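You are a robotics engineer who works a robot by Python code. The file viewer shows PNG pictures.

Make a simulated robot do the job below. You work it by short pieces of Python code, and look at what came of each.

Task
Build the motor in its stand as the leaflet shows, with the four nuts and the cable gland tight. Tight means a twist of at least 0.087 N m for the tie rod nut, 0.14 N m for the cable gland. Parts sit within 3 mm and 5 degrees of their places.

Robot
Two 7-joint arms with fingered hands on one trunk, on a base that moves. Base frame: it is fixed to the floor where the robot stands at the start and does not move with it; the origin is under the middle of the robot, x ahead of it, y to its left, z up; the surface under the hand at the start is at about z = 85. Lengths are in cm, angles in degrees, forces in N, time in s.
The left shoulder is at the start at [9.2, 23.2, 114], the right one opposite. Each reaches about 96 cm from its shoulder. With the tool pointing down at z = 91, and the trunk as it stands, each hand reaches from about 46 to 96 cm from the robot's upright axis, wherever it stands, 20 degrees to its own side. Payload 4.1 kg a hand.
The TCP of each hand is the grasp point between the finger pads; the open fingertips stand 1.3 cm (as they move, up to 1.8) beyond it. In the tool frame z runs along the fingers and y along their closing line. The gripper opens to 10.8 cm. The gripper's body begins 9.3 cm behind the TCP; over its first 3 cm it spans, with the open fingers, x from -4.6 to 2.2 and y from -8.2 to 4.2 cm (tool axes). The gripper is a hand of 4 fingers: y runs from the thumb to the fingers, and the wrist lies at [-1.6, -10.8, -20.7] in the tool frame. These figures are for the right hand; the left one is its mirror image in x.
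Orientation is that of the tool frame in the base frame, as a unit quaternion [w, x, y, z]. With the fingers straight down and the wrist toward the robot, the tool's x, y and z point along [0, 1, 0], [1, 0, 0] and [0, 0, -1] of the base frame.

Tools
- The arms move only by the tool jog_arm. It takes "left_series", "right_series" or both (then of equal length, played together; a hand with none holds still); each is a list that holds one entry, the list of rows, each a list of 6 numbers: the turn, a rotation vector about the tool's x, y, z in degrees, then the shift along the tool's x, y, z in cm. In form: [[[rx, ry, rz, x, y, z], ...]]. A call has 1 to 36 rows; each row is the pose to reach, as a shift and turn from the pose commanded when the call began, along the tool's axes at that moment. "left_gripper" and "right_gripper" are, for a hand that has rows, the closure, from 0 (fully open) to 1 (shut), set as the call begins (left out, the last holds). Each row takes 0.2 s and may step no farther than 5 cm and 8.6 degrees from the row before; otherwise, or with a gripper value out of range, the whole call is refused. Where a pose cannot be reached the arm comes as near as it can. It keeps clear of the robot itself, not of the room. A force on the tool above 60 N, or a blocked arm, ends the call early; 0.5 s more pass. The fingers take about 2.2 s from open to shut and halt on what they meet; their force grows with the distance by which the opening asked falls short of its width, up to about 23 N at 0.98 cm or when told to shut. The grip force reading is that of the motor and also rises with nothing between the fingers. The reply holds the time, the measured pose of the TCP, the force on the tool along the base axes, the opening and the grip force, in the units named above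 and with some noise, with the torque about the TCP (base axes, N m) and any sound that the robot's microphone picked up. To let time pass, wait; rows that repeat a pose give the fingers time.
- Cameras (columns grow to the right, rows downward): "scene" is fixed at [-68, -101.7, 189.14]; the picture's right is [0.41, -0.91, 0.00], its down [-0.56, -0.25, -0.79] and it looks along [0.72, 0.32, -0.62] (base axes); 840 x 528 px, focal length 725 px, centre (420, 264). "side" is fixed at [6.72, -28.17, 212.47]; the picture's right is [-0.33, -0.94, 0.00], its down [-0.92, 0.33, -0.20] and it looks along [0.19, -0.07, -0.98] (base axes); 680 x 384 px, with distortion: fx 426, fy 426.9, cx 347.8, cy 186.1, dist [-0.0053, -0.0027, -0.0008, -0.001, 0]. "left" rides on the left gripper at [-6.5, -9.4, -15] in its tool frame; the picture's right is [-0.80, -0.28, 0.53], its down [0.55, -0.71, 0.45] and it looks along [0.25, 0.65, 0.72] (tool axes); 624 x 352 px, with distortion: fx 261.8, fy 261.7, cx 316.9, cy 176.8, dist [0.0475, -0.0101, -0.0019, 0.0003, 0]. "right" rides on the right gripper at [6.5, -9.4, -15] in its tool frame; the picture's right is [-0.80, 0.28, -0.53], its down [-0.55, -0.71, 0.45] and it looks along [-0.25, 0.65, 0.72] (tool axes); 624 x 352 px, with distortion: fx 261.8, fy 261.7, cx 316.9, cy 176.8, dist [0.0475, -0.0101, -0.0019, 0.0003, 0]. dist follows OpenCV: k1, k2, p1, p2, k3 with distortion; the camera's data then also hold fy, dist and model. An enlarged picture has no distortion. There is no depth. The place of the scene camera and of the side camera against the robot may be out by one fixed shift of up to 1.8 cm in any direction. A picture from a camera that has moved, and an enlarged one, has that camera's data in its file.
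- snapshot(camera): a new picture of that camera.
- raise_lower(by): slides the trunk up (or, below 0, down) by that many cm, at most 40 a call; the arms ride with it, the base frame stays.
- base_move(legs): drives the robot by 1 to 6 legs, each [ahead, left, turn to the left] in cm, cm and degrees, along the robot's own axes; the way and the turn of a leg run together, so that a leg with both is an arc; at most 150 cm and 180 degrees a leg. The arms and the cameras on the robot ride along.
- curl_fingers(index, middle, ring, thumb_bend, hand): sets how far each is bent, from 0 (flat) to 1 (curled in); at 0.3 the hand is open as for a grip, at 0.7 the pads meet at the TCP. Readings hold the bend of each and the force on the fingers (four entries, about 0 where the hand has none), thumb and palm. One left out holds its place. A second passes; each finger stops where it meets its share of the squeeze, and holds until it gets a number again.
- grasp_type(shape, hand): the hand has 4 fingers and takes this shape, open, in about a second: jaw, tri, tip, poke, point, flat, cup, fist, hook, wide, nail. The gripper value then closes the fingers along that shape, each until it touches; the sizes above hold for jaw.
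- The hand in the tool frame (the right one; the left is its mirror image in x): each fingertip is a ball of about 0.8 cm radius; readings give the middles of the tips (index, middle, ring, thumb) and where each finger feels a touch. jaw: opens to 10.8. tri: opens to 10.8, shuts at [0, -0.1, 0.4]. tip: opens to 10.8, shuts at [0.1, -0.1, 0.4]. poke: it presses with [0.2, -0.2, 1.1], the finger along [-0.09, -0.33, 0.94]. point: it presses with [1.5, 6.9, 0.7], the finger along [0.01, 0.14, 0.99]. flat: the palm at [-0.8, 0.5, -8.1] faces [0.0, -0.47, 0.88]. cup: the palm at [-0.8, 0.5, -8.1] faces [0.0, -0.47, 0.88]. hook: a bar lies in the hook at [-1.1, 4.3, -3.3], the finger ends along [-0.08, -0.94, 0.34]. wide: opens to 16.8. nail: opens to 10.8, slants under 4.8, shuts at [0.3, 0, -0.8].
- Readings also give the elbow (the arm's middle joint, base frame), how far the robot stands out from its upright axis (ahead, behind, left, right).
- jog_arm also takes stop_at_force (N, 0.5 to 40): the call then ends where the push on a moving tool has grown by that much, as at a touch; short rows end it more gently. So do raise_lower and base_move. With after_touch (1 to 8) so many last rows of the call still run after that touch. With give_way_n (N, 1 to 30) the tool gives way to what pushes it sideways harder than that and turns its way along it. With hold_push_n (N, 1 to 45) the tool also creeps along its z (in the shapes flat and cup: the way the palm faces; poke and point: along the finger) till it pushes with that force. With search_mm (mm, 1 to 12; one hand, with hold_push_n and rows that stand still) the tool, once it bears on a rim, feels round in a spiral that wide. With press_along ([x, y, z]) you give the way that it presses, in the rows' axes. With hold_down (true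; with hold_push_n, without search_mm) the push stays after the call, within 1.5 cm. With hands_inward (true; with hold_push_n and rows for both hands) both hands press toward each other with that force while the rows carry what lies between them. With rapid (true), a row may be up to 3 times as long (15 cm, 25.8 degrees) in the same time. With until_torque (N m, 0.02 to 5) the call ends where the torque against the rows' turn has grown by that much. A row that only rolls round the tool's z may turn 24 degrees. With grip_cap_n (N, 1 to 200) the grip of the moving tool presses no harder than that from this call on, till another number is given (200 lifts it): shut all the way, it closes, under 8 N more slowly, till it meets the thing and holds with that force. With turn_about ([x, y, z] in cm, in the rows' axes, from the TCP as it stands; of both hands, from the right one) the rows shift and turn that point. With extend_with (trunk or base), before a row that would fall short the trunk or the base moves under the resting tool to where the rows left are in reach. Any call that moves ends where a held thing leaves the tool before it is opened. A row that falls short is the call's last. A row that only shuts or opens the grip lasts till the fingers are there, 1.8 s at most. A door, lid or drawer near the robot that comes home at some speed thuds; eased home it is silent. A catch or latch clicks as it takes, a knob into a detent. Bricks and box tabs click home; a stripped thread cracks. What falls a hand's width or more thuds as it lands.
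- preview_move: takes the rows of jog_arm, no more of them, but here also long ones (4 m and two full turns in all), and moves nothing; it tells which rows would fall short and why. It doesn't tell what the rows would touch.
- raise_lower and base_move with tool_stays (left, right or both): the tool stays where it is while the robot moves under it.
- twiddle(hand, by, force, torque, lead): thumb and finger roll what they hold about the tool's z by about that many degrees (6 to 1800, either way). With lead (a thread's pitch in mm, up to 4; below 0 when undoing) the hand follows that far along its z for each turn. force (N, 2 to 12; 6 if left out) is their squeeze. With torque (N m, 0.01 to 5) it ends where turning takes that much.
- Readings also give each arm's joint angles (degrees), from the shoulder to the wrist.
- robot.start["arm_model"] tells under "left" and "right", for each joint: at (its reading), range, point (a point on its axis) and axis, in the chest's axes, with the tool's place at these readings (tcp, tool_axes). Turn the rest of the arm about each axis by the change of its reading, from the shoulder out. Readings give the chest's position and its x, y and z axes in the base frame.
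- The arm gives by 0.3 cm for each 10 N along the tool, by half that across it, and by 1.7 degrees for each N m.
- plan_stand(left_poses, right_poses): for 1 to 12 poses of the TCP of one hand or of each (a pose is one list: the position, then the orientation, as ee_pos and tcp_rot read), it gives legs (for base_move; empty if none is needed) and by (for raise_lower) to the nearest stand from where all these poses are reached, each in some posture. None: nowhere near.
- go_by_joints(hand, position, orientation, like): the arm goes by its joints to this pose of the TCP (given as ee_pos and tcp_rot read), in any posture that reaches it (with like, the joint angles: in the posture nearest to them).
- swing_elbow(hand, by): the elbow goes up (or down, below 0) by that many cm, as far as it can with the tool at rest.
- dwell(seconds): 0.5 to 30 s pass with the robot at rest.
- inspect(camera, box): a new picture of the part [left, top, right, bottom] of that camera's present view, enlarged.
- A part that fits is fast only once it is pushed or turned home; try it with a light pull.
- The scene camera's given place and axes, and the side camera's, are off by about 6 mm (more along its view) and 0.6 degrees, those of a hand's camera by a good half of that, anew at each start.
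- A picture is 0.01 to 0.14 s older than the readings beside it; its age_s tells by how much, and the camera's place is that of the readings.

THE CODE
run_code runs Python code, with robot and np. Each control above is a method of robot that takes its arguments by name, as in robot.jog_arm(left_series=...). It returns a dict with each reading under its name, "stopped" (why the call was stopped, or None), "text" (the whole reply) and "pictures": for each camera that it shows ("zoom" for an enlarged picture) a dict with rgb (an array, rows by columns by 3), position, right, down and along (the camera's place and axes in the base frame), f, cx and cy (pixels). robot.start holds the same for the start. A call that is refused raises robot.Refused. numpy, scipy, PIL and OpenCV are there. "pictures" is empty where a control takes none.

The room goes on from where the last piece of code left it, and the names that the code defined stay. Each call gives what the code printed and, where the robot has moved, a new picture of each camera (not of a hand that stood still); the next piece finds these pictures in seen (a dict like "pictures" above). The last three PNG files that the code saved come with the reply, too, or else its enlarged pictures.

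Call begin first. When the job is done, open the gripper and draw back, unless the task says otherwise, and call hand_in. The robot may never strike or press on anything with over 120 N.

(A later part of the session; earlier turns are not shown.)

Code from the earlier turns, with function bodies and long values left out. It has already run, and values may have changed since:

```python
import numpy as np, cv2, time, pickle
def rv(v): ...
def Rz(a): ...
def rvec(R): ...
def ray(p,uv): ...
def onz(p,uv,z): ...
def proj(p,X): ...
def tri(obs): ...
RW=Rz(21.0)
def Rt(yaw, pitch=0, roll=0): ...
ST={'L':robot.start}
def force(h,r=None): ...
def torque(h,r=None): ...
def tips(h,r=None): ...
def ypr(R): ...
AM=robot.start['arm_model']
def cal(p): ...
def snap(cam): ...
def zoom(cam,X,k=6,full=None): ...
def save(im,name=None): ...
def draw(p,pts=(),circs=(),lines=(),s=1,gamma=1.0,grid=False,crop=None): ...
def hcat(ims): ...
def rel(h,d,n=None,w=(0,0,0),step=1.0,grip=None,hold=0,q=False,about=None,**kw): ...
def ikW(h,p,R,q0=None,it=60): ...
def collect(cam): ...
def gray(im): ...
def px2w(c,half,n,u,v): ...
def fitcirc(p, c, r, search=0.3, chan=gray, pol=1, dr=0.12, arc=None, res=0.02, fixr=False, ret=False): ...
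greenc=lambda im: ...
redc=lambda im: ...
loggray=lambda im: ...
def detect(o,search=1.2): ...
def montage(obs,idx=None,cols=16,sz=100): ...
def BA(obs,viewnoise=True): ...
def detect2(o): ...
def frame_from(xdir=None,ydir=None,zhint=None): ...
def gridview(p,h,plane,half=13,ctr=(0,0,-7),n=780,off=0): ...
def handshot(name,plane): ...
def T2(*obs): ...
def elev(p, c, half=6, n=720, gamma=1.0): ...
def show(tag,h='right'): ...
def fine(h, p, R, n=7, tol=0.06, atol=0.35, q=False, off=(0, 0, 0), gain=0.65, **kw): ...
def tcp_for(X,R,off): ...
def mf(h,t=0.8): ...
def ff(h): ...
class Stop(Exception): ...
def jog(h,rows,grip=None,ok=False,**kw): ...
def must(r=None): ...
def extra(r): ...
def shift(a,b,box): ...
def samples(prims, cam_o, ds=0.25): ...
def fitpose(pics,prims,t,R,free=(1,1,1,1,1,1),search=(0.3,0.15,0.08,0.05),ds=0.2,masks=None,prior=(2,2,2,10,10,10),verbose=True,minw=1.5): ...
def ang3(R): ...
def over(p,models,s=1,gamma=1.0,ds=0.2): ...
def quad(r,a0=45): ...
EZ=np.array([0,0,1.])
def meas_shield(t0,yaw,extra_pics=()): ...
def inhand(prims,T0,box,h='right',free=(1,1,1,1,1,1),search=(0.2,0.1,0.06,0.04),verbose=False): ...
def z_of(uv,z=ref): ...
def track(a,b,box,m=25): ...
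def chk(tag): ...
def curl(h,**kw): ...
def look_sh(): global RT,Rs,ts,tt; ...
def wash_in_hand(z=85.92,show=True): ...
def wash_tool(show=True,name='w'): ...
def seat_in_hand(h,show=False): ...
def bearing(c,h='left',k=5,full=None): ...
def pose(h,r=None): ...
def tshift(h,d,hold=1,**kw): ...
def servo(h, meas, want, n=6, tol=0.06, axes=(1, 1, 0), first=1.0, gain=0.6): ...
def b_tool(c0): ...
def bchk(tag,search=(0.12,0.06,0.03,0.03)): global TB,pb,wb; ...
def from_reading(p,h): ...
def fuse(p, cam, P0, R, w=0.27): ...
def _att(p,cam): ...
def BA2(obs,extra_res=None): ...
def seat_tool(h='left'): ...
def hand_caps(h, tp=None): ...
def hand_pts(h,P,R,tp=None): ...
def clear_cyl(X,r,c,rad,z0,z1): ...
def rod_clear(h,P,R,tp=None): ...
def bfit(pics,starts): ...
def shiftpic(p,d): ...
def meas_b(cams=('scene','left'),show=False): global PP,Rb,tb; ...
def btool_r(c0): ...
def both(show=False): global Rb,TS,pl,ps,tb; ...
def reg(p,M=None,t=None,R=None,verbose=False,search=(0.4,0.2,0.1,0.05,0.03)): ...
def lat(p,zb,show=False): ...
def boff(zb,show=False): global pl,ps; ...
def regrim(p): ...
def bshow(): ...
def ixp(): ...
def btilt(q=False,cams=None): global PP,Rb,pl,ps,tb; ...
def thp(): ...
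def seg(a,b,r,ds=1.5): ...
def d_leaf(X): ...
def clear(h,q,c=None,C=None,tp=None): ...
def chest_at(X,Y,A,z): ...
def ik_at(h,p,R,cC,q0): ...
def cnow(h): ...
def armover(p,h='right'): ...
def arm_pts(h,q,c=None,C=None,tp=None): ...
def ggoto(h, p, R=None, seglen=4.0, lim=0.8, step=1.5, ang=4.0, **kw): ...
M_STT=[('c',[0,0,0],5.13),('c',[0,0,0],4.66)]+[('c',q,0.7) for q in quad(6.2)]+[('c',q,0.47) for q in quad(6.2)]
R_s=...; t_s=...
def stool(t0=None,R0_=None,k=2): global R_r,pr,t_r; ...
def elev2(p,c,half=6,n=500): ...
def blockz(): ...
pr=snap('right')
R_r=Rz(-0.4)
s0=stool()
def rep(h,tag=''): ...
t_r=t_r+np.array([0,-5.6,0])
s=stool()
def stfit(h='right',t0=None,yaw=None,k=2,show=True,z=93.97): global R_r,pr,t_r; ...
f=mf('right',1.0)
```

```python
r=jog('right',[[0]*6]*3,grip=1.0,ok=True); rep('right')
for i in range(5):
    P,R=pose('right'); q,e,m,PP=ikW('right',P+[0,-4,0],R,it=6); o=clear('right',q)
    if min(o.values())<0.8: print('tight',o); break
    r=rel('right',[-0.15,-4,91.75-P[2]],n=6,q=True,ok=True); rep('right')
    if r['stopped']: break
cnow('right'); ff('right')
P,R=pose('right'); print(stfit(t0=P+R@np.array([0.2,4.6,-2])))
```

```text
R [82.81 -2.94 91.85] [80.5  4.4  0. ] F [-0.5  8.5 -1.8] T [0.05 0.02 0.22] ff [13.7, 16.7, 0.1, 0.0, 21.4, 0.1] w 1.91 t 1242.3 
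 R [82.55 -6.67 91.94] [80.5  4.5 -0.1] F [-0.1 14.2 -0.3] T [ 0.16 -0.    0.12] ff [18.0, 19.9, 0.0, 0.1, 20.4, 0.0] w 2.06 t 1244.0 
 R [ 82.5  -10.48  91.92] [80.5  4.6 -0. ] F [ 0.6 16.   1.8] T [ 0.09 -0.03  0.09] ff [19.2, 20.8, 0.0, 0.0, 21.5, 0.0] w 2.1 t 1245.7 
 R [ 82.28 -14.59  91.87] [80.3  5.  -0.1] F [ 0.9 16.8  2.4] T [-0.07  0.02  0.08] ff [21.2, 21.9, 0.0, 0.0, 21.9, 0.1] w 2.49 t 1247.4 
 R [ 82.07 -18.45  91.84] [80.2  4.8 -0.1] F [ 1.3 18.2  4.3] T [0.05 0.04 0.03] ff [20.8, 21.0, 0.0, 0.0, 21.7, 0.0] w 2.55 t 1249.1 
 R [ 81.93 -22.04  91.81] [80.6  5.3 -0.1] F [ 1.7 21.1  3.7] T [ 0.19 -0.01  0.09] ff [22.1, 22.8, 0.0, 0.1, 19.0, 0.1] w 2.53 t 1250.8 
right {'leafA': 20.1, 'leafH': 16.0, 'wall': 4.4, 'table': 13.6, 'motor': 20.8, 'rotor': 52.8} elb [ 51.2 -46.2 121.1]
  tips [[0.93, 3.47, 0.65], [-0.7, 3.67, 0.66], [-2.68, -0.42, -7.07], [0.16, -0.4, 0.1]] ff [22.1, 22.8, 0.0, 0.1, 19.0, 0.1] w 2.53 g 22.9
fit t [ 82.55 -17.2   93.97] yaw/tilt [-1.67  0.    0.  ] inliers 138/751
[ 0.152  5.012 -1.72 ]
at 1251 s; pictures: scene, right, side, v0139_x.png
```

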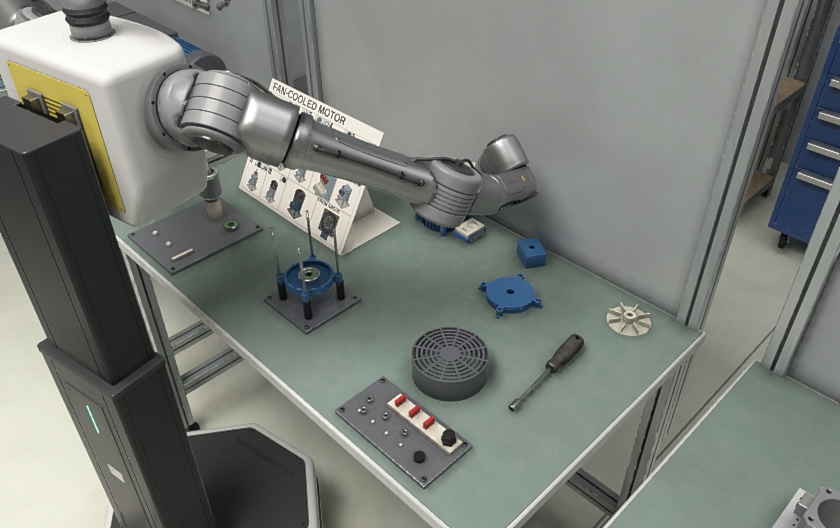

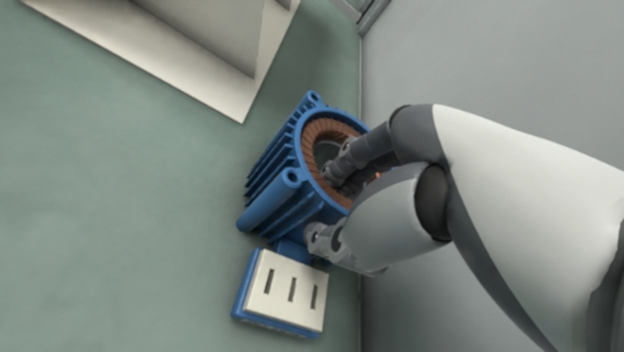

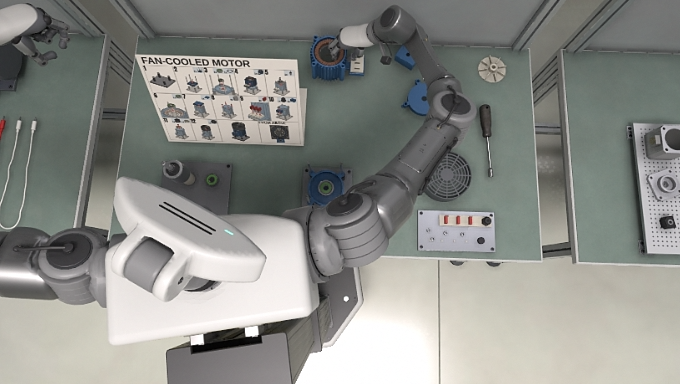

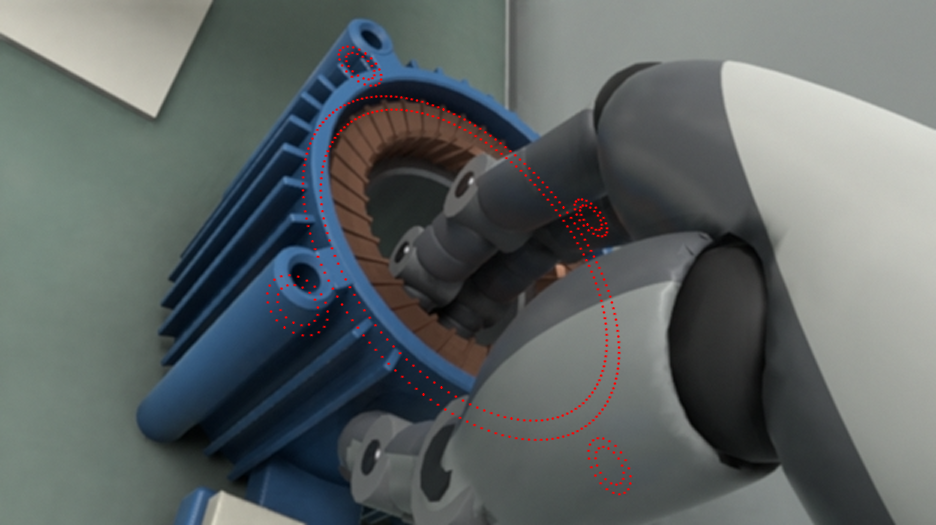

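```python
r=rel('right',[0,1.0,0.15],n=3,hold=2,q=True,ok=True); rep('right'); ff('right')
r=rel('right',[0,0.4,0.1],n=2,hold=4,q=True,ok=True); rep('right'); ff('right')
P,R=pose('right'); tp=tips('right'); c0=(tp[0]+tp[1])/2+R@np.array([0,1.85,0]); print(c0)
print(stfit(t0=c0,yaw=2))
```

```text
R [ 81.9  -21.98  91.84] [80.3  4.4  0. ] F [-0.2  5.4  6.3] T [-0.02  0.02  0.02] ff [16.6, 16.2, 0.0, 0.0, 26.4, 0.0] w 2.35 t 1252.3 
  tips [[0.93, 3.13, 0.58], [-0.64, 3.27, 0.67], [-2.68, -0.42, -7.07], [0.19, -0.7, 0.16]] ff [16.6, 16.2, 0.0, 0.0, 26.4, 0.0] w 2.35 g 23.2
 R [ 82.04 -21.76  91.87] [80.1  4.1 -0.2] F [-1.   0.3  4.4] T [-0.13  0.03 -0.07] ff [15.8, 14.6, 0.0, 0.0, 27.7, 0.1] w 2.22 t 1254.0 
  tips [[0.94, 3.01, 0.54], [-0.76, 3.18, 0.74], [-2.68, -0.42, -7.07], [0.13, -0.87, 0.21]] ff [15.8, 14.6, 0.0, 0.0, 27.7, 0.1] w 2.22 g 23.0
[ 82.803 -16.837  91.584]
fit t [ 82.91 -16.74  93.97] yaw/tilt [4.62 0.   0.  ] inliers 149/751
[-0.057  5.214 -1.734]
at 1254 s; pictures: scene, right, side, v0140_x.png
```

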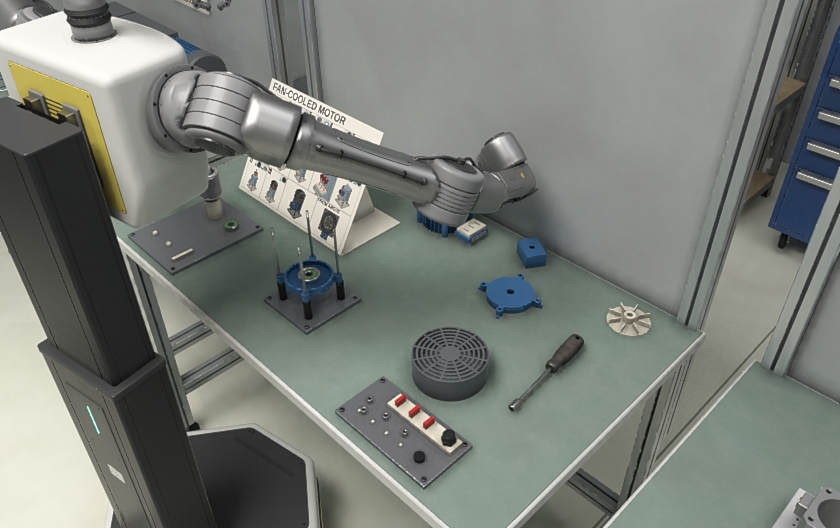

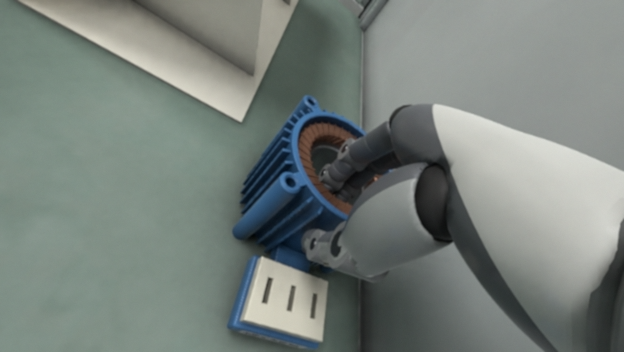

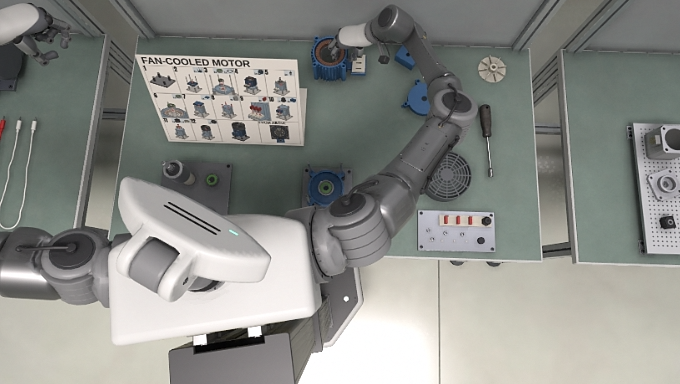

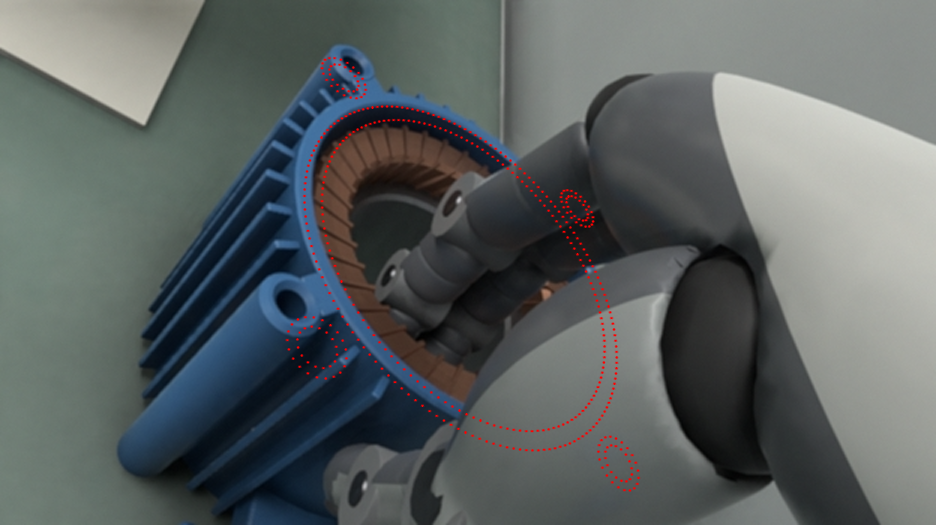

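```python
A1=onz(pr,(289/1.5,300/1.5),93.97); A2=onz(pr,(350/1.5,64/1.5),93.97); print(A1,A2,np.linalg.norm(A1-A2))
d=(A2-A1)/np.linalg.norm(A2-A1); yw=np.degrees(np.arctan2(d[1],d[0]))-90; c0=(A1+A2)/2+Rz(yw)@np.array([4.384,0,0]); print(c0,yw)
print(stfit(t0=c0,yaw=yw))
ps=zoom('side',t_r,6); save(over(ps,[(M_STT,t_r,R_r)],s=1.3))
```

```text
[ 78.073 -20.678  93.97 ] [ 78.29  -12.008  93.97 ] 8.672558837430056
[ 82.564 -16.453  93.97 ] -1.4354417917861184
fit t [ 82.56 -16.4   93.97] yaw/tilt [-1.77  0.    0.  ] inliers 212/751
[ 0.338  5.488 -1.716]
at 1254 s; pictures: v0141_x.png, v0142_x.png
```

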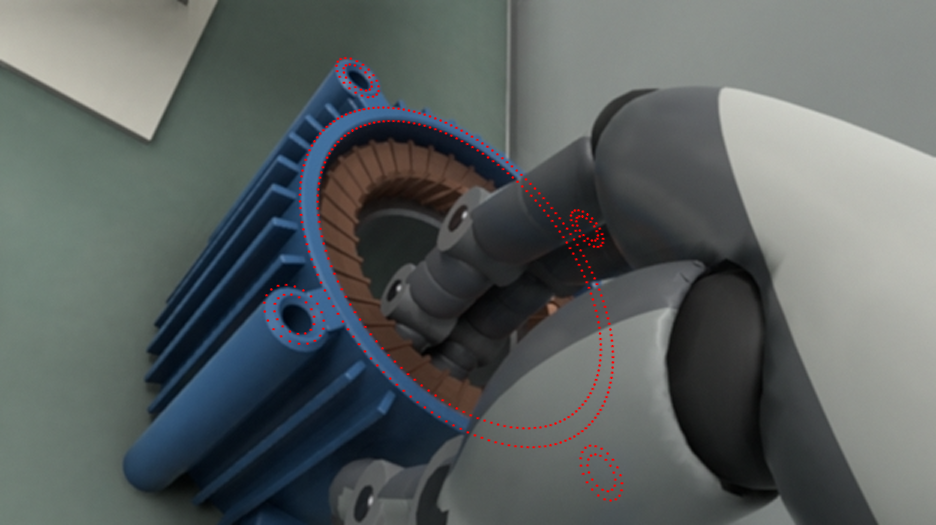

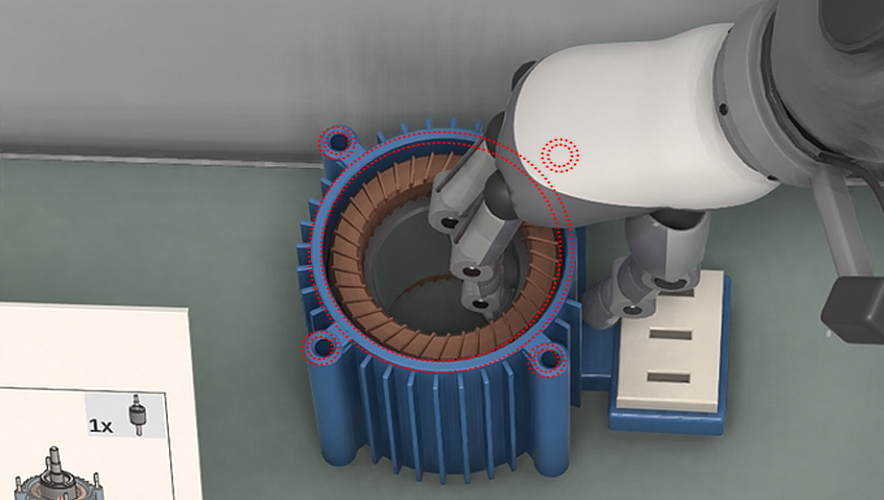

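```python
def stfit6(h='right',k=2,search=(0.3,0.15,0.08,0.04)):
    global t_r,R_r,pr
    pr=zoom(h,t_r,k); Ph,Rh=pr['hand']
    t_r,R_r=fitpose([pr],M_STT,t_r,R_r,search=search,ds=0.12,verbose=False); return Rh.T@(t_r-Ph)
def sidefit(show=False):
    global t_s,R_s,ps
    ps=zoom('side',tuple(proj(PS0,t_s)),6); t_s,R_s=fitpose([ps],M_STT,t_s,Rz(ang3(R_s)[0]),free=(1,1,0,0,0,1),search=(0.4,0.2,0.1,0.05),ds=0.12,verbose=False)
    if show: save(over(ps,[(M_STT,t_s,R_s)],s=1.3))
    return t_s,ang3(R_s)[0]
PS0=snap('side'); t_s=t_r.copy(); R_s=R_r.copy(); print(sidefit())
for i in range(2): f=mf('right',2); rep('right')
for i in range(6):
    r=rel('right',[0,0,0.15],n=1,hold=2,q=True,ok=True); rep('right'); print('     ',sidefit())
    if force('right')[2]<-15: break
for i in range(4): f=mf('right',2.5); rep('right'); print('     ',f,sidefit())
```

```text
(array([ 82.58 , -16.486,  93.97 ]), np.float64(-1.4629411877633767))
 R [ 82.03 -21.76  91.87] [80.1  4.1 -0.2] F [-1.3  0.8  4.3] T [-0.12  0.05  0.  ] ff [16.5, 15.5, 0.1, 0.0, 28.2, 0.0] w 2.23 t 1256.0 
 R [ 82.   -21.77  91.86] [80.5  4.  -0.1] F [-1.3 -0.7  3.6] T [-0.11  0.02  0.09] ff [15.1, 15.4, 0.0, 0.1, 28.8, 0.0] w 2.26 t 1258.0 
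 R [ 82.   -21.78  91.87] [80.5  4.   0. ] F [-2.8  0.4  3.4] T [-0.06  0.04  0.1 ] ff [15.2, 15.2, 0.0, 0.0, 28.8, 0.1] w 2.25 t 1258.8 
      (array([ 82.577, -16.49 ,  93.97 ]), np.float64(-1.4090614588048553))
 R [ 82.01 -21.81  91.9 ] [80.2  4.   0. ] F [-1.5  2.  -1.1] T [-0.05 -0.01  0.06] ff [15.6, 15.2, 0.1, 0.1, 27.5, 0.0] w 2.19 t 1259.5 
      (array([ 82.578, -16.485,  93.97 ]), np.float64(-1.434355195832737))
 R [ 82.01 -21.81  91.91] [80.3  3.8 -0. ] F [-1.5  3.  -3.1] T [-0.11  0.02  0.05] ff [15.6, 15.2, 0.1, 0.0, 26.5, 0.1] w 2.2 t 1260.2 
      (array([ 82.577, -16.489,  93.97 ]), np.float64(-1.4039915414161368))
 R [ 81.96 -21.78  91.86] [80.1  3.8 -0. ] F [ 0.1  3.6 -6.4] T [-0.09  0.02  0.01] ff [16.0, 15.5, 0.0, 0.0, 25.7, 0.1] w 2.15 t 1261.1 
      (array([ 82.577, -16.49 ,  93.97 ]), np.float64(-1.4163948462487856))
 R [ 81.95 -21.8   91.89] [80.3  3.8 -0. ] F [ 2.4  5.  -9.9] T [-0.15 -0.02  0.02] ff [16.6, 15.7, 0.1, 0.0, 25.3, 0.0] w 2.1 t 1261.8 
      (array([ 82.577, -16.487,  93.97 ]), np.float64(-1.4105470348499307))
 R [ 81.93 -21.8   91.91] [80.3  3.8 -0. ] F [  3.4   5.5 -11.5] T [-0.15 -0.04  0.02] ff [16.7, 15.4, 0.0, 0.0, 24.6, 0.0] w 2.12 t 1262.6 
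      (array([ 82.577, -16.487,  93.97 ]), np.float64(-1.437530767682094))
 R [ 81.93 -21.8   91.91] [80.   3.8 -0. ] F [  3.    4.6 -12.4] T [-0.15  0.01  0.  ] ff [16.4, 15.5, 0.0, 0.0, 24.7, 0.0] w 2.12 t 1265.1 
      [  3.258   5.075 -12.05 ] (array([ 82.578, -16.488,  93.97 ]), np.float64(-1.441825041261101))
 R [ 81.93 -21.8   91.9 ] [80.   3.8 -0. ] F [  2.7   5.4 -11.6] T [-0.18 -0.04  0.02] ff [16.5, 15.3, 0.0, 0.1, 24.8, 0.0] w 2.12 t 1267.6 
      [  3.256   5.106 -11.79 ] (array([ 82.577, -16.489,  93.97 ]), np.float64(-1.4253608249813488))
 R [ 81.92 -21.79  91.91] [80.3  3.8 -0. ] F [  2.7   5.8 -11.5] T [-0.08  0.02  0.06] ff [16.9, 16.5, 0.0, 0.0, 24.9, 0.0] w 2.1 t 1270.1 
      [  2.838   5.331 -11.74 ] (array([ 82.576, -16.49 ,  93.97 ]), np.float64(-1.4074104880878833))
 R [ 81.92 -21.79  91.91] [80.3  3.8 -0. ] F [  3.4   5.5 -11. ] T [-0.15 -0.    0.09] ff [16.7, 16.2, 0.0, 0.1, 25.0, 0.0] w 2.1 t 1272.6 
      [  2.907   5.122 -11.66 ] (array([ 82.58 , -16.485,  93.97 ]), np.float64(-1.4371349897046342))
at 1273 s; pictures: scene, side, 3186_zoom.png, 3188_zoom.png, 3190_zoom.png
```

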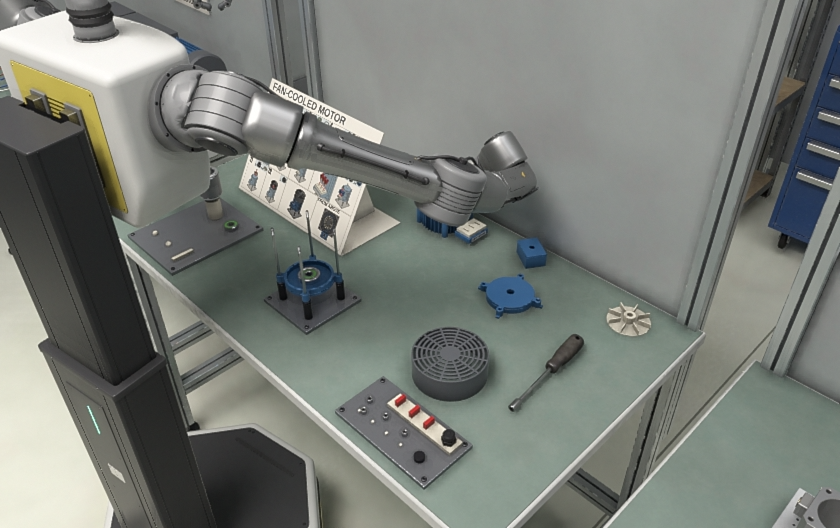

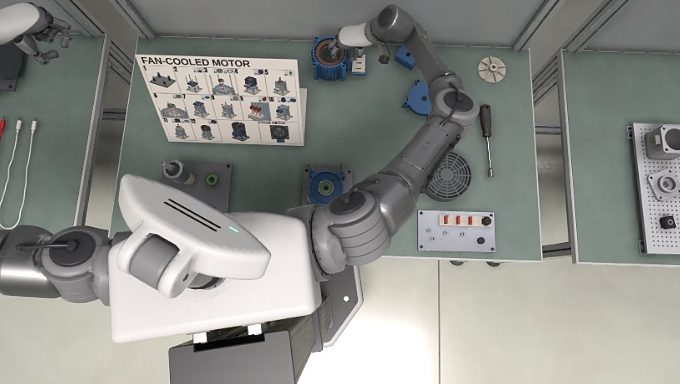

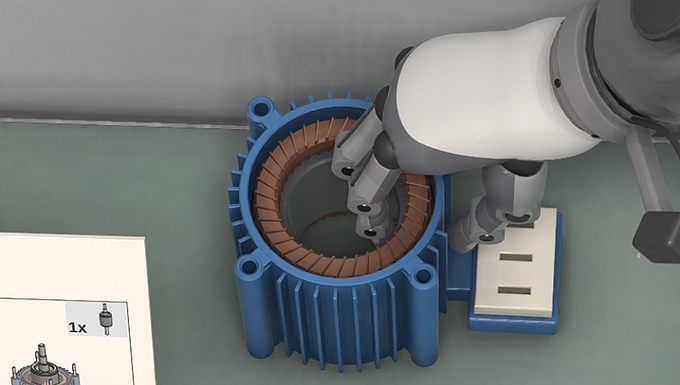

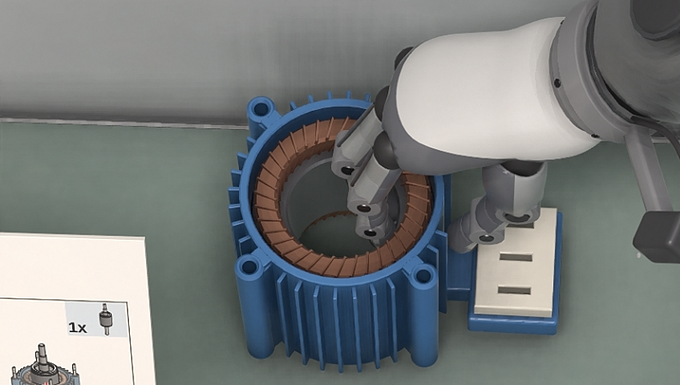

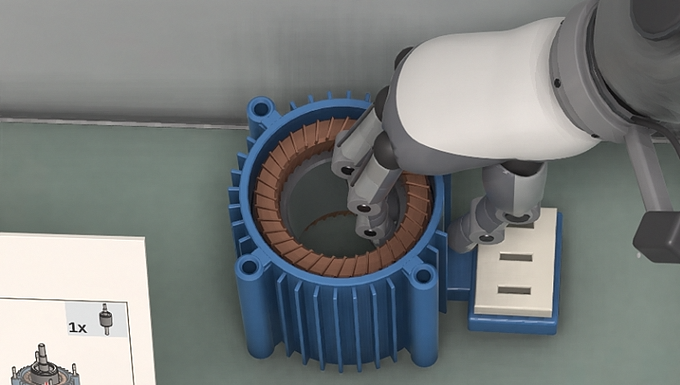

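```python
for i in range(2):
    r=rel('right',[0,0.0,0.12],n=1,hold=2,q=True,ok=True); rep('right'); print('     ',sidefit())
for i in range(4): f=mf('right',2.5); print('     ',f,sidefit(),ST['L']['right_finger forces'])
r=rel('right',[0,0.1,-0.55],n=3,hold=2,q=True,ok=True); rep('right'); ff('right')
```

```text
R [ 82.05 -21.82  91.96] [80.3  3.7 -0.1] F [  2.2   5.4 -13.6] T [-0.15 -0.02  0.03] ff [16.4, 15.9, 0.0, 0.0, 25.0, 0.0] w 2.08 t 1273.3 
      (array([ 82.579, -16.487,  93.97 ]), np.float64(-1.445766473007176))
 R [ 82.04 -21.85  91.97] [80.3  3.7  0.1] F [  1.7   6.8 -15.4] T [-0.17  0.03  0.06] ff [16.8, 16.3, 0.0, 0.0, 23.9, 0.0] w 2.1 t 1274.0 
      (array([ 82.564, -16.522,  93.97 ]), np.float64(-1.4448036561547315))
      [  2.047   6.302 -15.13 ] (array([ 82.564, -16.522,  93.97 ]), np.float64(-1.4610726080826393)) [16.7, 16.2, 0.0, 0.1, 23.9, 0.1]
      [  2.31    6.371 -15.39 ] (array([ 82.565, -16.521,  93.97 ]), np.float64(-1.4612741373976705)) [16.3, 16.2, 0.0, 0.1, 23.8, 0.0]
      [  2.536   6.479 -15.36 ] (array([ 82.565, -16.522,  93.97 ]), np.float64(-1.4631165149162162)) [16.3, 16.0, 0.0, 0.0, 23.6, 0.0]
      [  1.738   6.216 -14.98 ] (array([ 82.566, -16.521,  93.97 ]), np.float64(-1.4596644818372009)) [15.7, 17.0, 0.0, 0.0, 23.5, 0.0]
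 R [ 82.03 -21.8   91.94] [80.4  4.   0. ] F [-1.8  2.3 -3.2] T [-0.01  0.03  0.18] ff [14.6, 17.0, 0.1, 0.1, 27.1, 0.0] w 2.04 t 1285.5 
  tips [[0.8, 3.04, 0.51], [-0.88, 3.13, 0.85], [-2.68, -0.42, -7.07], [0.13, -0.86, 0.24]] ff [14.6, 17.0, 0.1, 0.1, 27.1, 0.0] w 2.04 g 22.8
at 1286 s; pictures: scene, side, 3199_zoom.png, 3201_zoom.png, 3203_zoom.png
```

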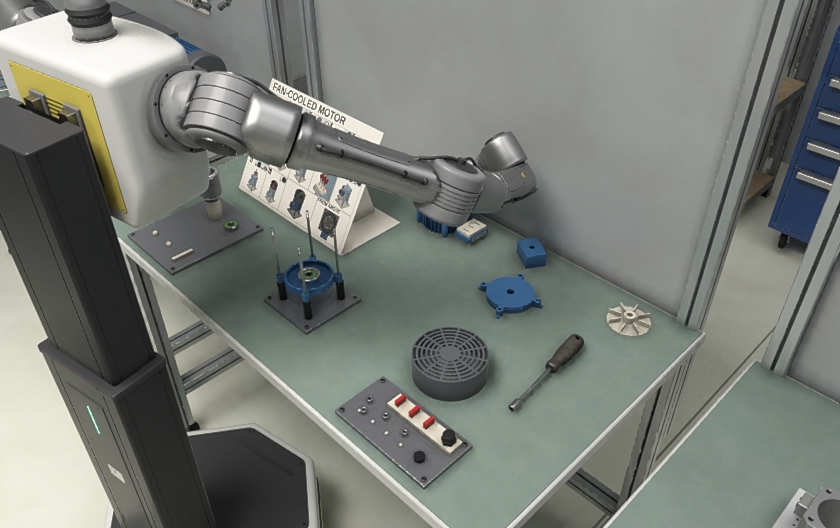

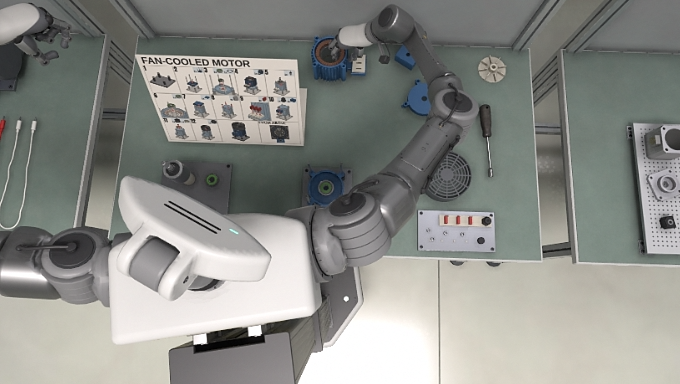

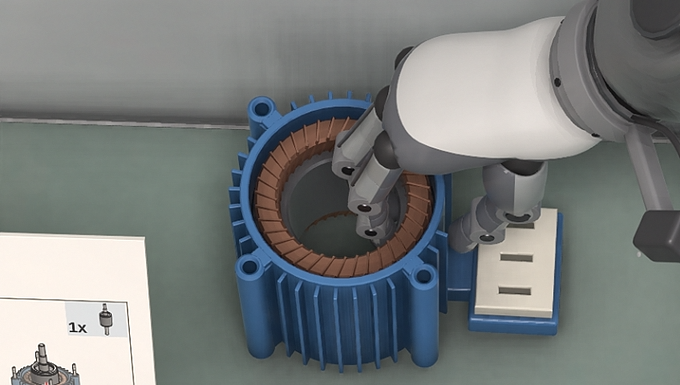

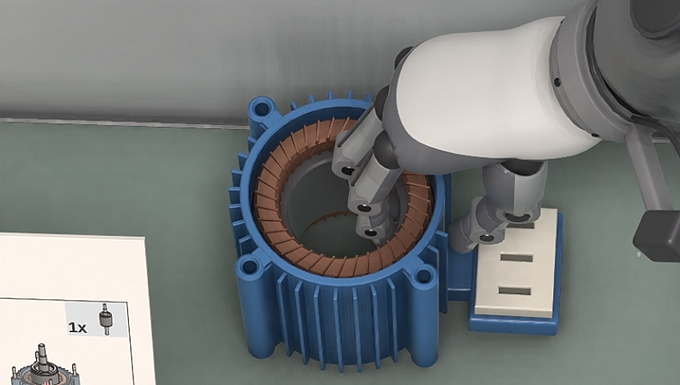

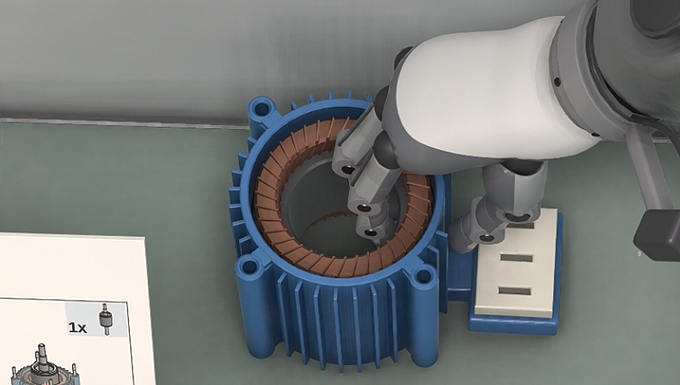

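```python
print(AM['right']['range'],AM['left']['range'])
P,R=pose('right'); cS=np.array([82.565,-16.52,93.97]); yS=-1.45
offS=Rz(-yS)@(P-cS); RS=Rz(-yS)@R; print(offS,ypr(RS))
path=[(82,-19,-8),(80.5,-22.5,-20),(77.5,-26,-35),(72,-30,-55),(65,-33.5,-75),(58,-36,-90)]
for name,q0 in (('now',ST['L']['right_joint angles']),('unflipped',[40,40,-40,70,100,-50,-40])):
    print(name); q=np.array(q0,float)
    for X,Y,a in [(cS[0],cS[1],yS)]+path:
        Pn=np.array([X,Y,93.97])+Rz(a)@offS; Rn=Rz(a)@RS
        q,e,m,PP=ikW('right',Pn,Rn,q,it=30); print((X,Y,a),np.round(q),round(e,2),round(m),clear('right',q))
```

```text
[[-66.0, 170.0], [-23.0, 147.0], [-147.0, 147.0], [2.0, 144.0], [-164.0, 164.0], [-115.0, 115.0], [-172.0, 172.0]] [[-66.0, 170.0], [-23.0, 147.0], [-147.0, 147.0], [2.0, 144.0], [-164.0, 164.0], [-115.0, 115.0], [-172.0, 172.0]]
[-0.4   -5.292 -2.03 ] [81.818  4.031  0.034]
now
(np.float64(82.565), np.float64(-16.52), -1.45) [ 43.  52. -60.  55. -56.  53.  94.] 0.0 53 {'leafA': 20.0, 'leafH': 16.2, 'wall': 4.1, 'table': 13.8, 'motor': 21.4, 'rotor': 53.0}
(82, -19, -8) [ 41.  57. -61.  61. -55.  46.  99.] 0.0 59 {'leafA': 21.1, 'leafH': 17.0, 'wall': 5.1, 'table': 13.8, 'motor': 23.1, 'rotor': 53.1}
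(80.5, -22.5, -20) [ 36.  65. -63.  73. -55.  34. 110.] 0.0 62 {'leafA': 22.5, 'leafH': 18.1, 'wall': 7.4, 'table': 14.0, 'motor': 25.0, 'rotor': 53.1}
(77.5, -26, -35) [ 37.  75. -75.  87. -56.  14. 126.] 0.0 46 {'leafA': 23.5, 'leafH': 18.9, 'wall': 11.6, 'table': 14.2, 'motor': 23.6, 'rotor': 53.1}
(72, -30, -55) [  45.   84. -101.  108.  -29.  -20.  117.] 0.0 36 {'leafA': 24.8, 'leafH': 20.2, 'wall': 17.5, 'table': 14.2, 'motor': 17.3, 'rotor': 53.0}
(65, -33.5, -75) [ 28.  87. -92. 124. -22. -46. 118.] 0.0 20 {'leafA': 26.7, 'leafH': 22.4, 'wall': 24.9, 'table': 14.2, 'motor': 11.7, 'rotor': 53.1}
(58, -36, -90) [ 11.  85. -83. 133. -23. -64. 122.] 0.0 11 {'leafA': 29.3, 'leafH': 25.0, 'wall': 32.2, 'table': 14.2, 'motor': 8.3, 'rotor': 52.8}
unflipped
(np.float64(82.565), np.float64(-16.52), -1.45) [ 39.  51. -44.  78.  98. -56. -57.] 0.0 59 {'leafA': 17.3, 'leafH': 16.2, 'wall': 4.1, 'table': 14.2, 'motor': 20.8, 'rotor': 53.1}
(82, -19, -8) [ 35.  56. -44.  84.  96. -50. -49.] 0.0 60 {'leafA': 18.4, 'leafH': 17.0, 'wall': 5.1, 'table': 14.2, 'motor': 22.3, 'rotor': 53.1}
(80.5, -22.5, -20) [ 28.  62. -45.  95.  86. -40. -31.] 0.0 49 {'leafA': 19.9, 'leafH': 18.1, 'wall': 7.4, 'table': 14.2, 'motor': 24.0, 'rotor': 53.1}
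(77.5, -26, -35) [ 17.  68. -44. 107.  61. -32.   1.] 0.0 37 {'leafA': 22.5, 'leafH': 18.9, 'wall': 11.6, 'table': 14.2, 'motor': 18.0, 'rotor': 53.3}
(72, -30, -55) [ -2.  66. -33. 118.  26. -38.  37.] 0.0 26 {'leafA': 24.8, 'leafH': 20.2, 'wall': 17.5, 'table': 14.2, 'motor': 11.7, 'rotor': 53.6}
(65, -33.5, -75) [-17.  63. -29. 127.   2. -50.  65.] 0.0 17 {'leafA': 26.7, 'leafH': 22.4, 'wall': 24.9, 'table': 14.2, 'motor': 7.4, 'rotor': 52.8}
(58, -36, -90) [-25.  63. -33. 133. -14. -61.  85.] 0.0 11 {'leafA': 29.3, 'leafH': 25.0, 'wall': 32.2, 'table': 13.8, 'motor': 6.7, 'rotor': 52.1}
at 1286 s; pictures: none, as the robot has not moved
```

```python
def twoposes(c,pitch=25,da=7,depth=3.2,yf=2.6):
    out={}
    for h,sg in (('right',1),('left',-1)):
        R=Rt(sg*(90-da),pitch,0); u=Rz(sg*(90-da))@np.array([1,0,0.])
        F_=np.array(c,float)-u*1.85-EZ*depth      # middle of the two finger balls
        out[h]=(F_-R@np.array([0,yf,0.4]),R)
    return out
Q0={'right':[20,60,-40,95,90,-50,-50],'left':[20,60,40,95,-90,-50,50]}
print(ST['L']['left_joint angles'])
rng=np.random.default_rng(0)
def best(h,P,R,cC,n=10):
    res=[]
    lo,hi=np.array(AM[h]['range']).T
    for k in range(n):
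        q0=np.array([20,60,-40,95,0,0,0.])+rng.uniform(-1,1,7)*[30,30,60,30,140,80,140]
        q,e,m,PP=ik_at(h,P,R,cC,q0)
        if e<0.1: res.append((m,np.round(q),PP[3]))
    res.sort(key=lambda x:-x[0]); return res
cC=chest_at(-3,-27,0,132)
for c in ((58,-36,93.97),):
    T=twoposes(c)
    for h in T:
        for m,q,el in best(h,*T[h],cC)[:6]: print(c,h,round(m),q,np.round(el),clear(h,q,*cC))
```

```text
[66.5, 93.7, -49.9, 124.2, 103.8, -57.2, 5.0]
(58, -36, 93.97) right 61 [ 33.  43. -47.  70. -55.  54.  89.] [ 27. -73. 110.] {'leafA': 40.5, 'leafH': 26.5, 'wall': 29.1, 'table': 4.4, 'motor': 29.3, 'rotor': 73.0}
(58, -36, 93.97) right 56 [ 31.  40. -40.  69. -63.  59.  91.] [ 26. -71. 108.] {'leafA': 40.3, 'leafH': 26.4, 'wall': 29.3, 'table': 4.6, 'motor': 29.1, 'rotor': 72.9}
(58, -36, 93.97) right 52 [ 35.  47. -43.  92. 112. -50. -66.] [ 27. -75. 112.] {'leafA': 40.2, 'leafH': 26.3, 'wall': 29.0, 'table': 8.2, 'motor': 29.1, 'rotor': 72.8}
(58, -36, 93.97) right 51 [ 36.  48. -45.  92. 113. -48. -67.] [ 28. -75. 113.] {'leafA': 40.4, 'leafH': 26.5, 'wall': 29.0, 'table': 8.2, 'motor': 29.2, 'rotor': 72.9}
(58, -36, 93.97) right 50 [ 57.  55. -97.  81.   2.  35.  55.] [ 33. -75. 122.] {'leafA': 40.8, 'leafH': 26.9, 'wall': 28.6, 'table': 5.8, 'motor': 29.7, 'rotor': 73.4}
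(58, -36, 93.97) right 20 [  83.   45. -127.   73. -144.  -45. -135.] [ 41. -66. 133.] {'leafA': 40.7, 'leafH': 26.8, 'wall': 25.0, 'table': 7.7, 'motor': 29.4, 'rotor': 73.2}
(58, -36, 93.97) left 57 [ 58.  35. -90.  77. -17.  21.  76.] [ 38.  12. 117.] {'leafA': 3.9, 'leafH': 4.2, 'wall': 27.9, 'table': 8.2, 'motor': 4.0, 'rotor': 9.1}
(58, -36, 93.97) left 54 [ 60.  36. -93.  78. -10.  20.  71.] [ 38.  12. 117.] {'leafA': 3.4, 'leafH': 3.6, 'wall': 26.8, 'table': 8.5, 'motor': 4.6, 'rotor': 9.6}
(58, -36, 93.97) left 52 [ 57.  36. -75.  92. 106. -21. -46.] [ 38.  13. 117.] {'leafA': -2.2, 'leafH': 3.9, 'wall': 25.2, 'table': 6.6, 'motor': 3.9, 'rotor': 9.2}
(58, -36, 93.97) left 52 [ 41.  29. -53.  92.  86. -40. -42.] [ 32.  11. 108.] {'leafA': -2.5, 'leafH': 3.6, 'wall': 25.3, 'table': 6.0, 'motor': 3.5, 'rotor': 8.4}
(58, -36, 93.97) left 50 [ 42.  27. -55.  68. -68.  42. 104.] [ 33.   9. 108.] {'leafA': 2.8, 'leafH': 3.6, 'wall': 29.1, 'table': 8.0, 'motor': 2.5, 'rotor': 9.2}
(58, -36, 93.97) left 50 [ 39.  27. -48.  92.  84. -44. -43.] [ 31.  10. 106.] {'leafA': -2.6, 'leafH': 3.6, 'wall': 25.0, 'table': 6.7, 'motor': 3.9, 'rotor': 9.0}
at 1286 s; pictures: none, as the robot has not moved
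```

```python
pr=zoom('right',t_r,2); ps=zoom('side',tips('right')[0]+[0,0,4],6)
Ph,Rh=pr['hand']
C=hand_caps('right')
pts=[Ph+Rh@c[1] for c in C[6:]]
print([np.round(c[1],1) for c in C[6:]])
save(hcat([draw(pr,pts,s=1.5,grid=True),draw(ps,pts,s=1.4,grid=True)]))
```

```text
[array([ 1.1,  4.3, -4.3]), array([ 0.8,  3.9, -1.4]), array([0.8, 3. , 0.5]), array([-0.9,  5.8, -4.3]), array([-0.9,  3.9, -1.4]), array([-0.9,  3.1,  0.8]), array([-3.2,  3.1, -4. ]), array([-2.7,  0.3, -4.2]), array([-2.7, -0.4, -7.1]), array([ 0.3, -4.3, -5.8]), array([ 0.1, -2.5, -2.1]), array([ 0.1, -0.9,  0.2])]
at 1286 s; pictures: v0143_x.png
```

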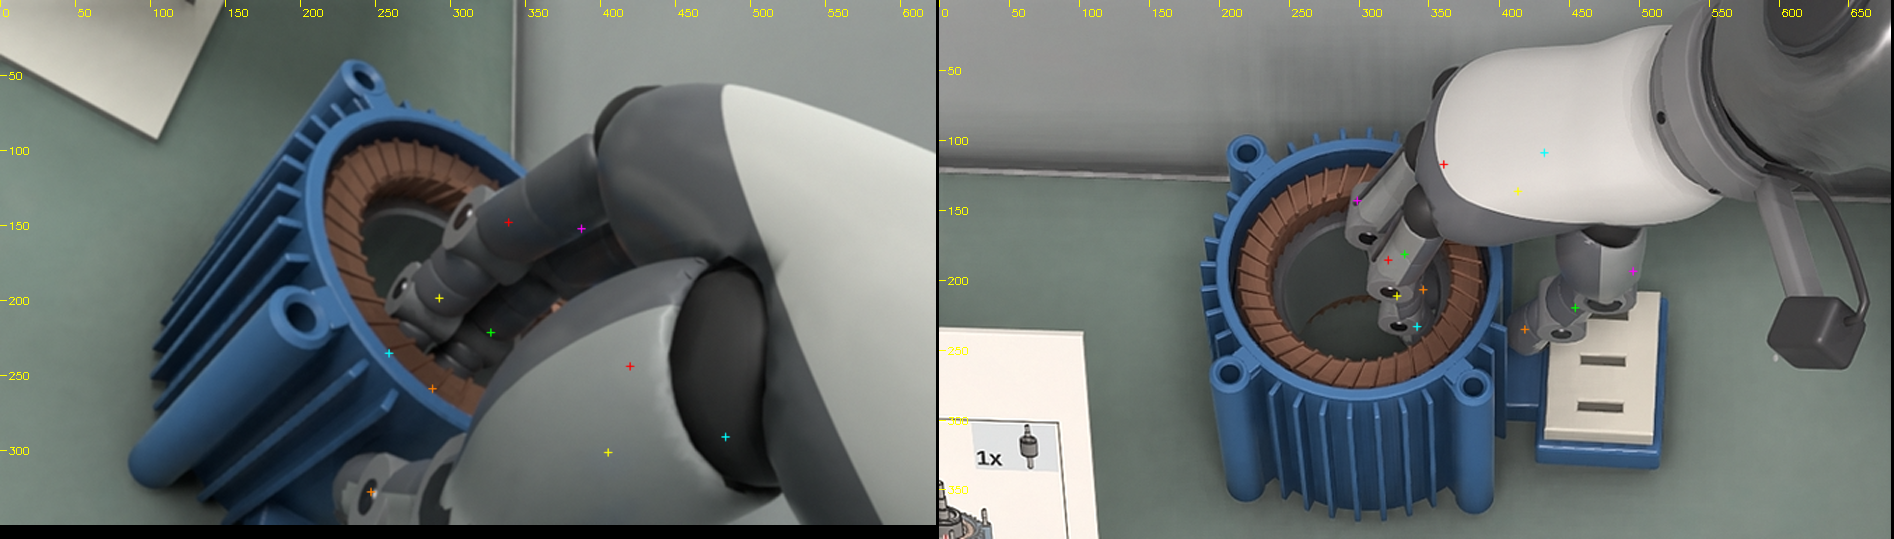

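```python
for n,a_,b_ in (('ipip',(310,142),(321,208)),('idip',(268,191),(327,232)),('tip',(247,327),(444,238))):
    X,e=tri([(pr,a_),(ps,b_)]); print(n,np.round(Rh.T@(X-Ph),2),e)
o,d=ray(ps,(306,169)); o=Rh.T@(o-Ph); d=Rh.T@d
for x in (-0.3,0,0.3): print('mpip',np.round(o+d*(x-o[0])/d[0],2))
```

```text
ipip [ 2.03  4.02 -3.94] [0.037 0.037]
idip [ 1.77  3.65 -1.18] [0.036 0.036]
tip [ 1.26 -2.23 -2.21] [0.039 0.039]
mpip [-0.3   5.23 -3.07]
mpip [ 0.    5.19 -3.61]
mpip [ 0.3   5.15 -4.15]
at 1286 s; pictures: none, as the robot has not moved
```

```python
def dragto(X,Y,a,fz=-7):
    P,R=pose('right'); Pn=np.array([X,Y,93.97])+Rz(a)@offS; Rn=Rz(a)@RS
    d=Pn-P; d[2]=np.clip((force('right')[2]-fz)/33*0.7,-0.15,0.15)
    w=rvec(Rn@R.T); w[:2]=0
    q,e,m,PP=ikW('right',P+d,rv(w)@R,it=8); o=clear('right',q)
    if min(o.values())<1.5 or e>0.3: print('tight',o,e); raise Stop('tight')
    r=rel('right',d,w=w,n=max(2,int(max(np.linalg.norm(d)/0.6,abs(w[2])/2.5))),q=True,ok=True); rep('right'); print('    q',ST['L']['right_joint angles']); must(r)
for X,Y,a in path[:4]: dragto(X,Y,a)
cnow('right')
t_r=np.array([72,-30,93.97]); print(stfit(t0=t_r,yaw=-55))
```

```text
R [ 80.89 -23.83  92.  ] [73.5  4.  -0.1] F [ 3.5 10.7 -8. ] T [-0.07  0.04 -0.08] ff [18.1, 16.8, 0.0, 0.0, 22.3, 0.0] w 2.06 t 1286.9 
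    q [38.5, 56.2, -56.0, 62.5, -60.3, 47.8, 101.7]
 R [ 78.45 -27.36  92.02] [61.8  4.2 -0.1] F [ 6.2 10.3 -4.5] T [-0.05  0.   -0.09] ff [18.4, 18.0, 0.0, 0.0, 22.4, 0.1] w 2.11 t 1288.8 
    q [32.7, 63.5, -55.5, 72.9, -61.9, 37.0, 113.3]
 R [ 74.15 -30.4   92.23] [46.5  4.4 -0.2] F [ 9.8  7.8 -5. ] T [-0.03  0.03 -0.07] ff [19.9, 17.1, 0.1, 0.0, 22.3, 0.1] w 2.1 t 1290.9 
    q [28.2, 73.2, -59.5, 86.4, -70.8, 20.5, 136.4]
tight {'leafA': 25.1, 'leafH': 19.7, 'wall': 18.1, 'table': 14.7, 'motor': 16.7, 'rotor': 53.4} 10.459289925117064
Traceback (most recent call last):
  File "code188", line 8, in <module>
    for X,Y,a in path[:4]: dragto(X,Y,a)
                           ~~~~~~^^^^^^^
  File "code188", line 6, in dragto
    if min(o.values())<1.5 or e>0.3: print('tight',o,e); raise Stop('tight')
                                                         ^^^^^^^^^^^^^^^^^^^
Stop: tight
at 1291 s; pictures: scene, right, side
```

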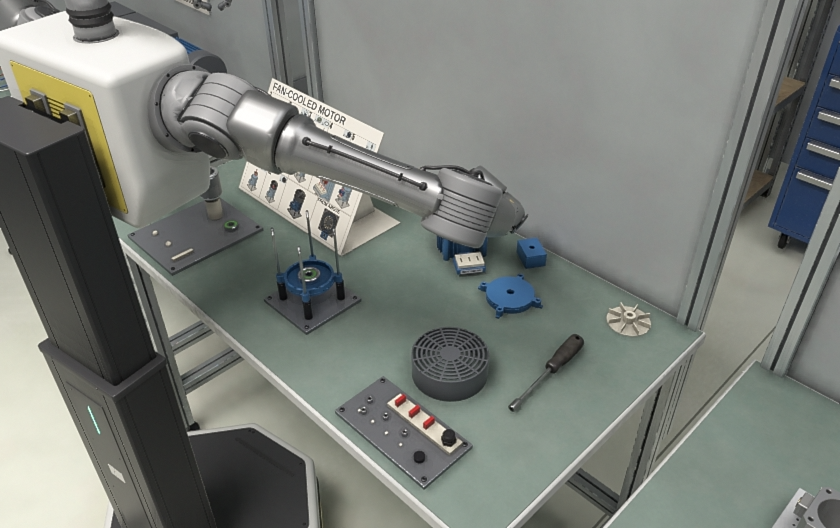

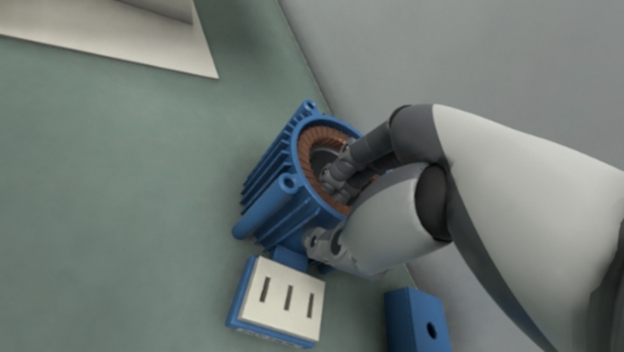

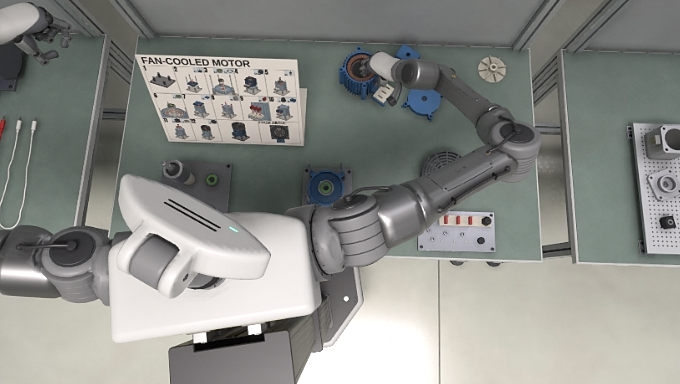

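```python
r=rel('right',[0.4,0.35,-0.15],n=2,hold=2,q=True,ok=True); rep('right')
r=jog('right',[[0]*6]*5,grip=0.55,ok=True); rep('right'); ff('right')
print(stfit(t0=[77.5,-26,93.97],yaw=-35))
tp=tips('right'); print('tip radii',np.hypot(tp[:,0]-t_r[0],tp[:,1]-t_r[1]))
```

```text
R [ 74.44 -30.25  92.25] [46.7  4.3 -0.1] F [1.9 1.8 1.7] T [-0.08  0.12 -0.05] ff [17.2, 15.7, 0.0, 0.0, 26.4, 0.0] w 2.07 t 1292.2 
 R [ 74.34 -30.34  92.11] [46.8  4.3 -0.2] F [ 2.4  2.6 -1. ] T [-0.01  0.01 -0.03] ff [1.0, 1.6, 0.0, 0.1, 0.0, 0.0] w 4.85 t 1294.7 
  tips [[0.93, 3.28, 0.43], [-0.92, 3.26, 0.46], [-2.73, -0.75, -5.96], [-0.31, -3.21, 0.28]] ff [1.0, 1.6, 0.0, 0.1, 0.0, 0.0] w 4.85 g 0.1
fit t [ 77.81 -26.34  93.97] yaw/tilt [-36.29   0.     0.  ] inliers 229/751
[ 0.145  5.364 -1.428]
tip radii [2.121 2.309 7.12  8.494]
at 1295 s; pictures: scene, right, side, v0144_x.png
```

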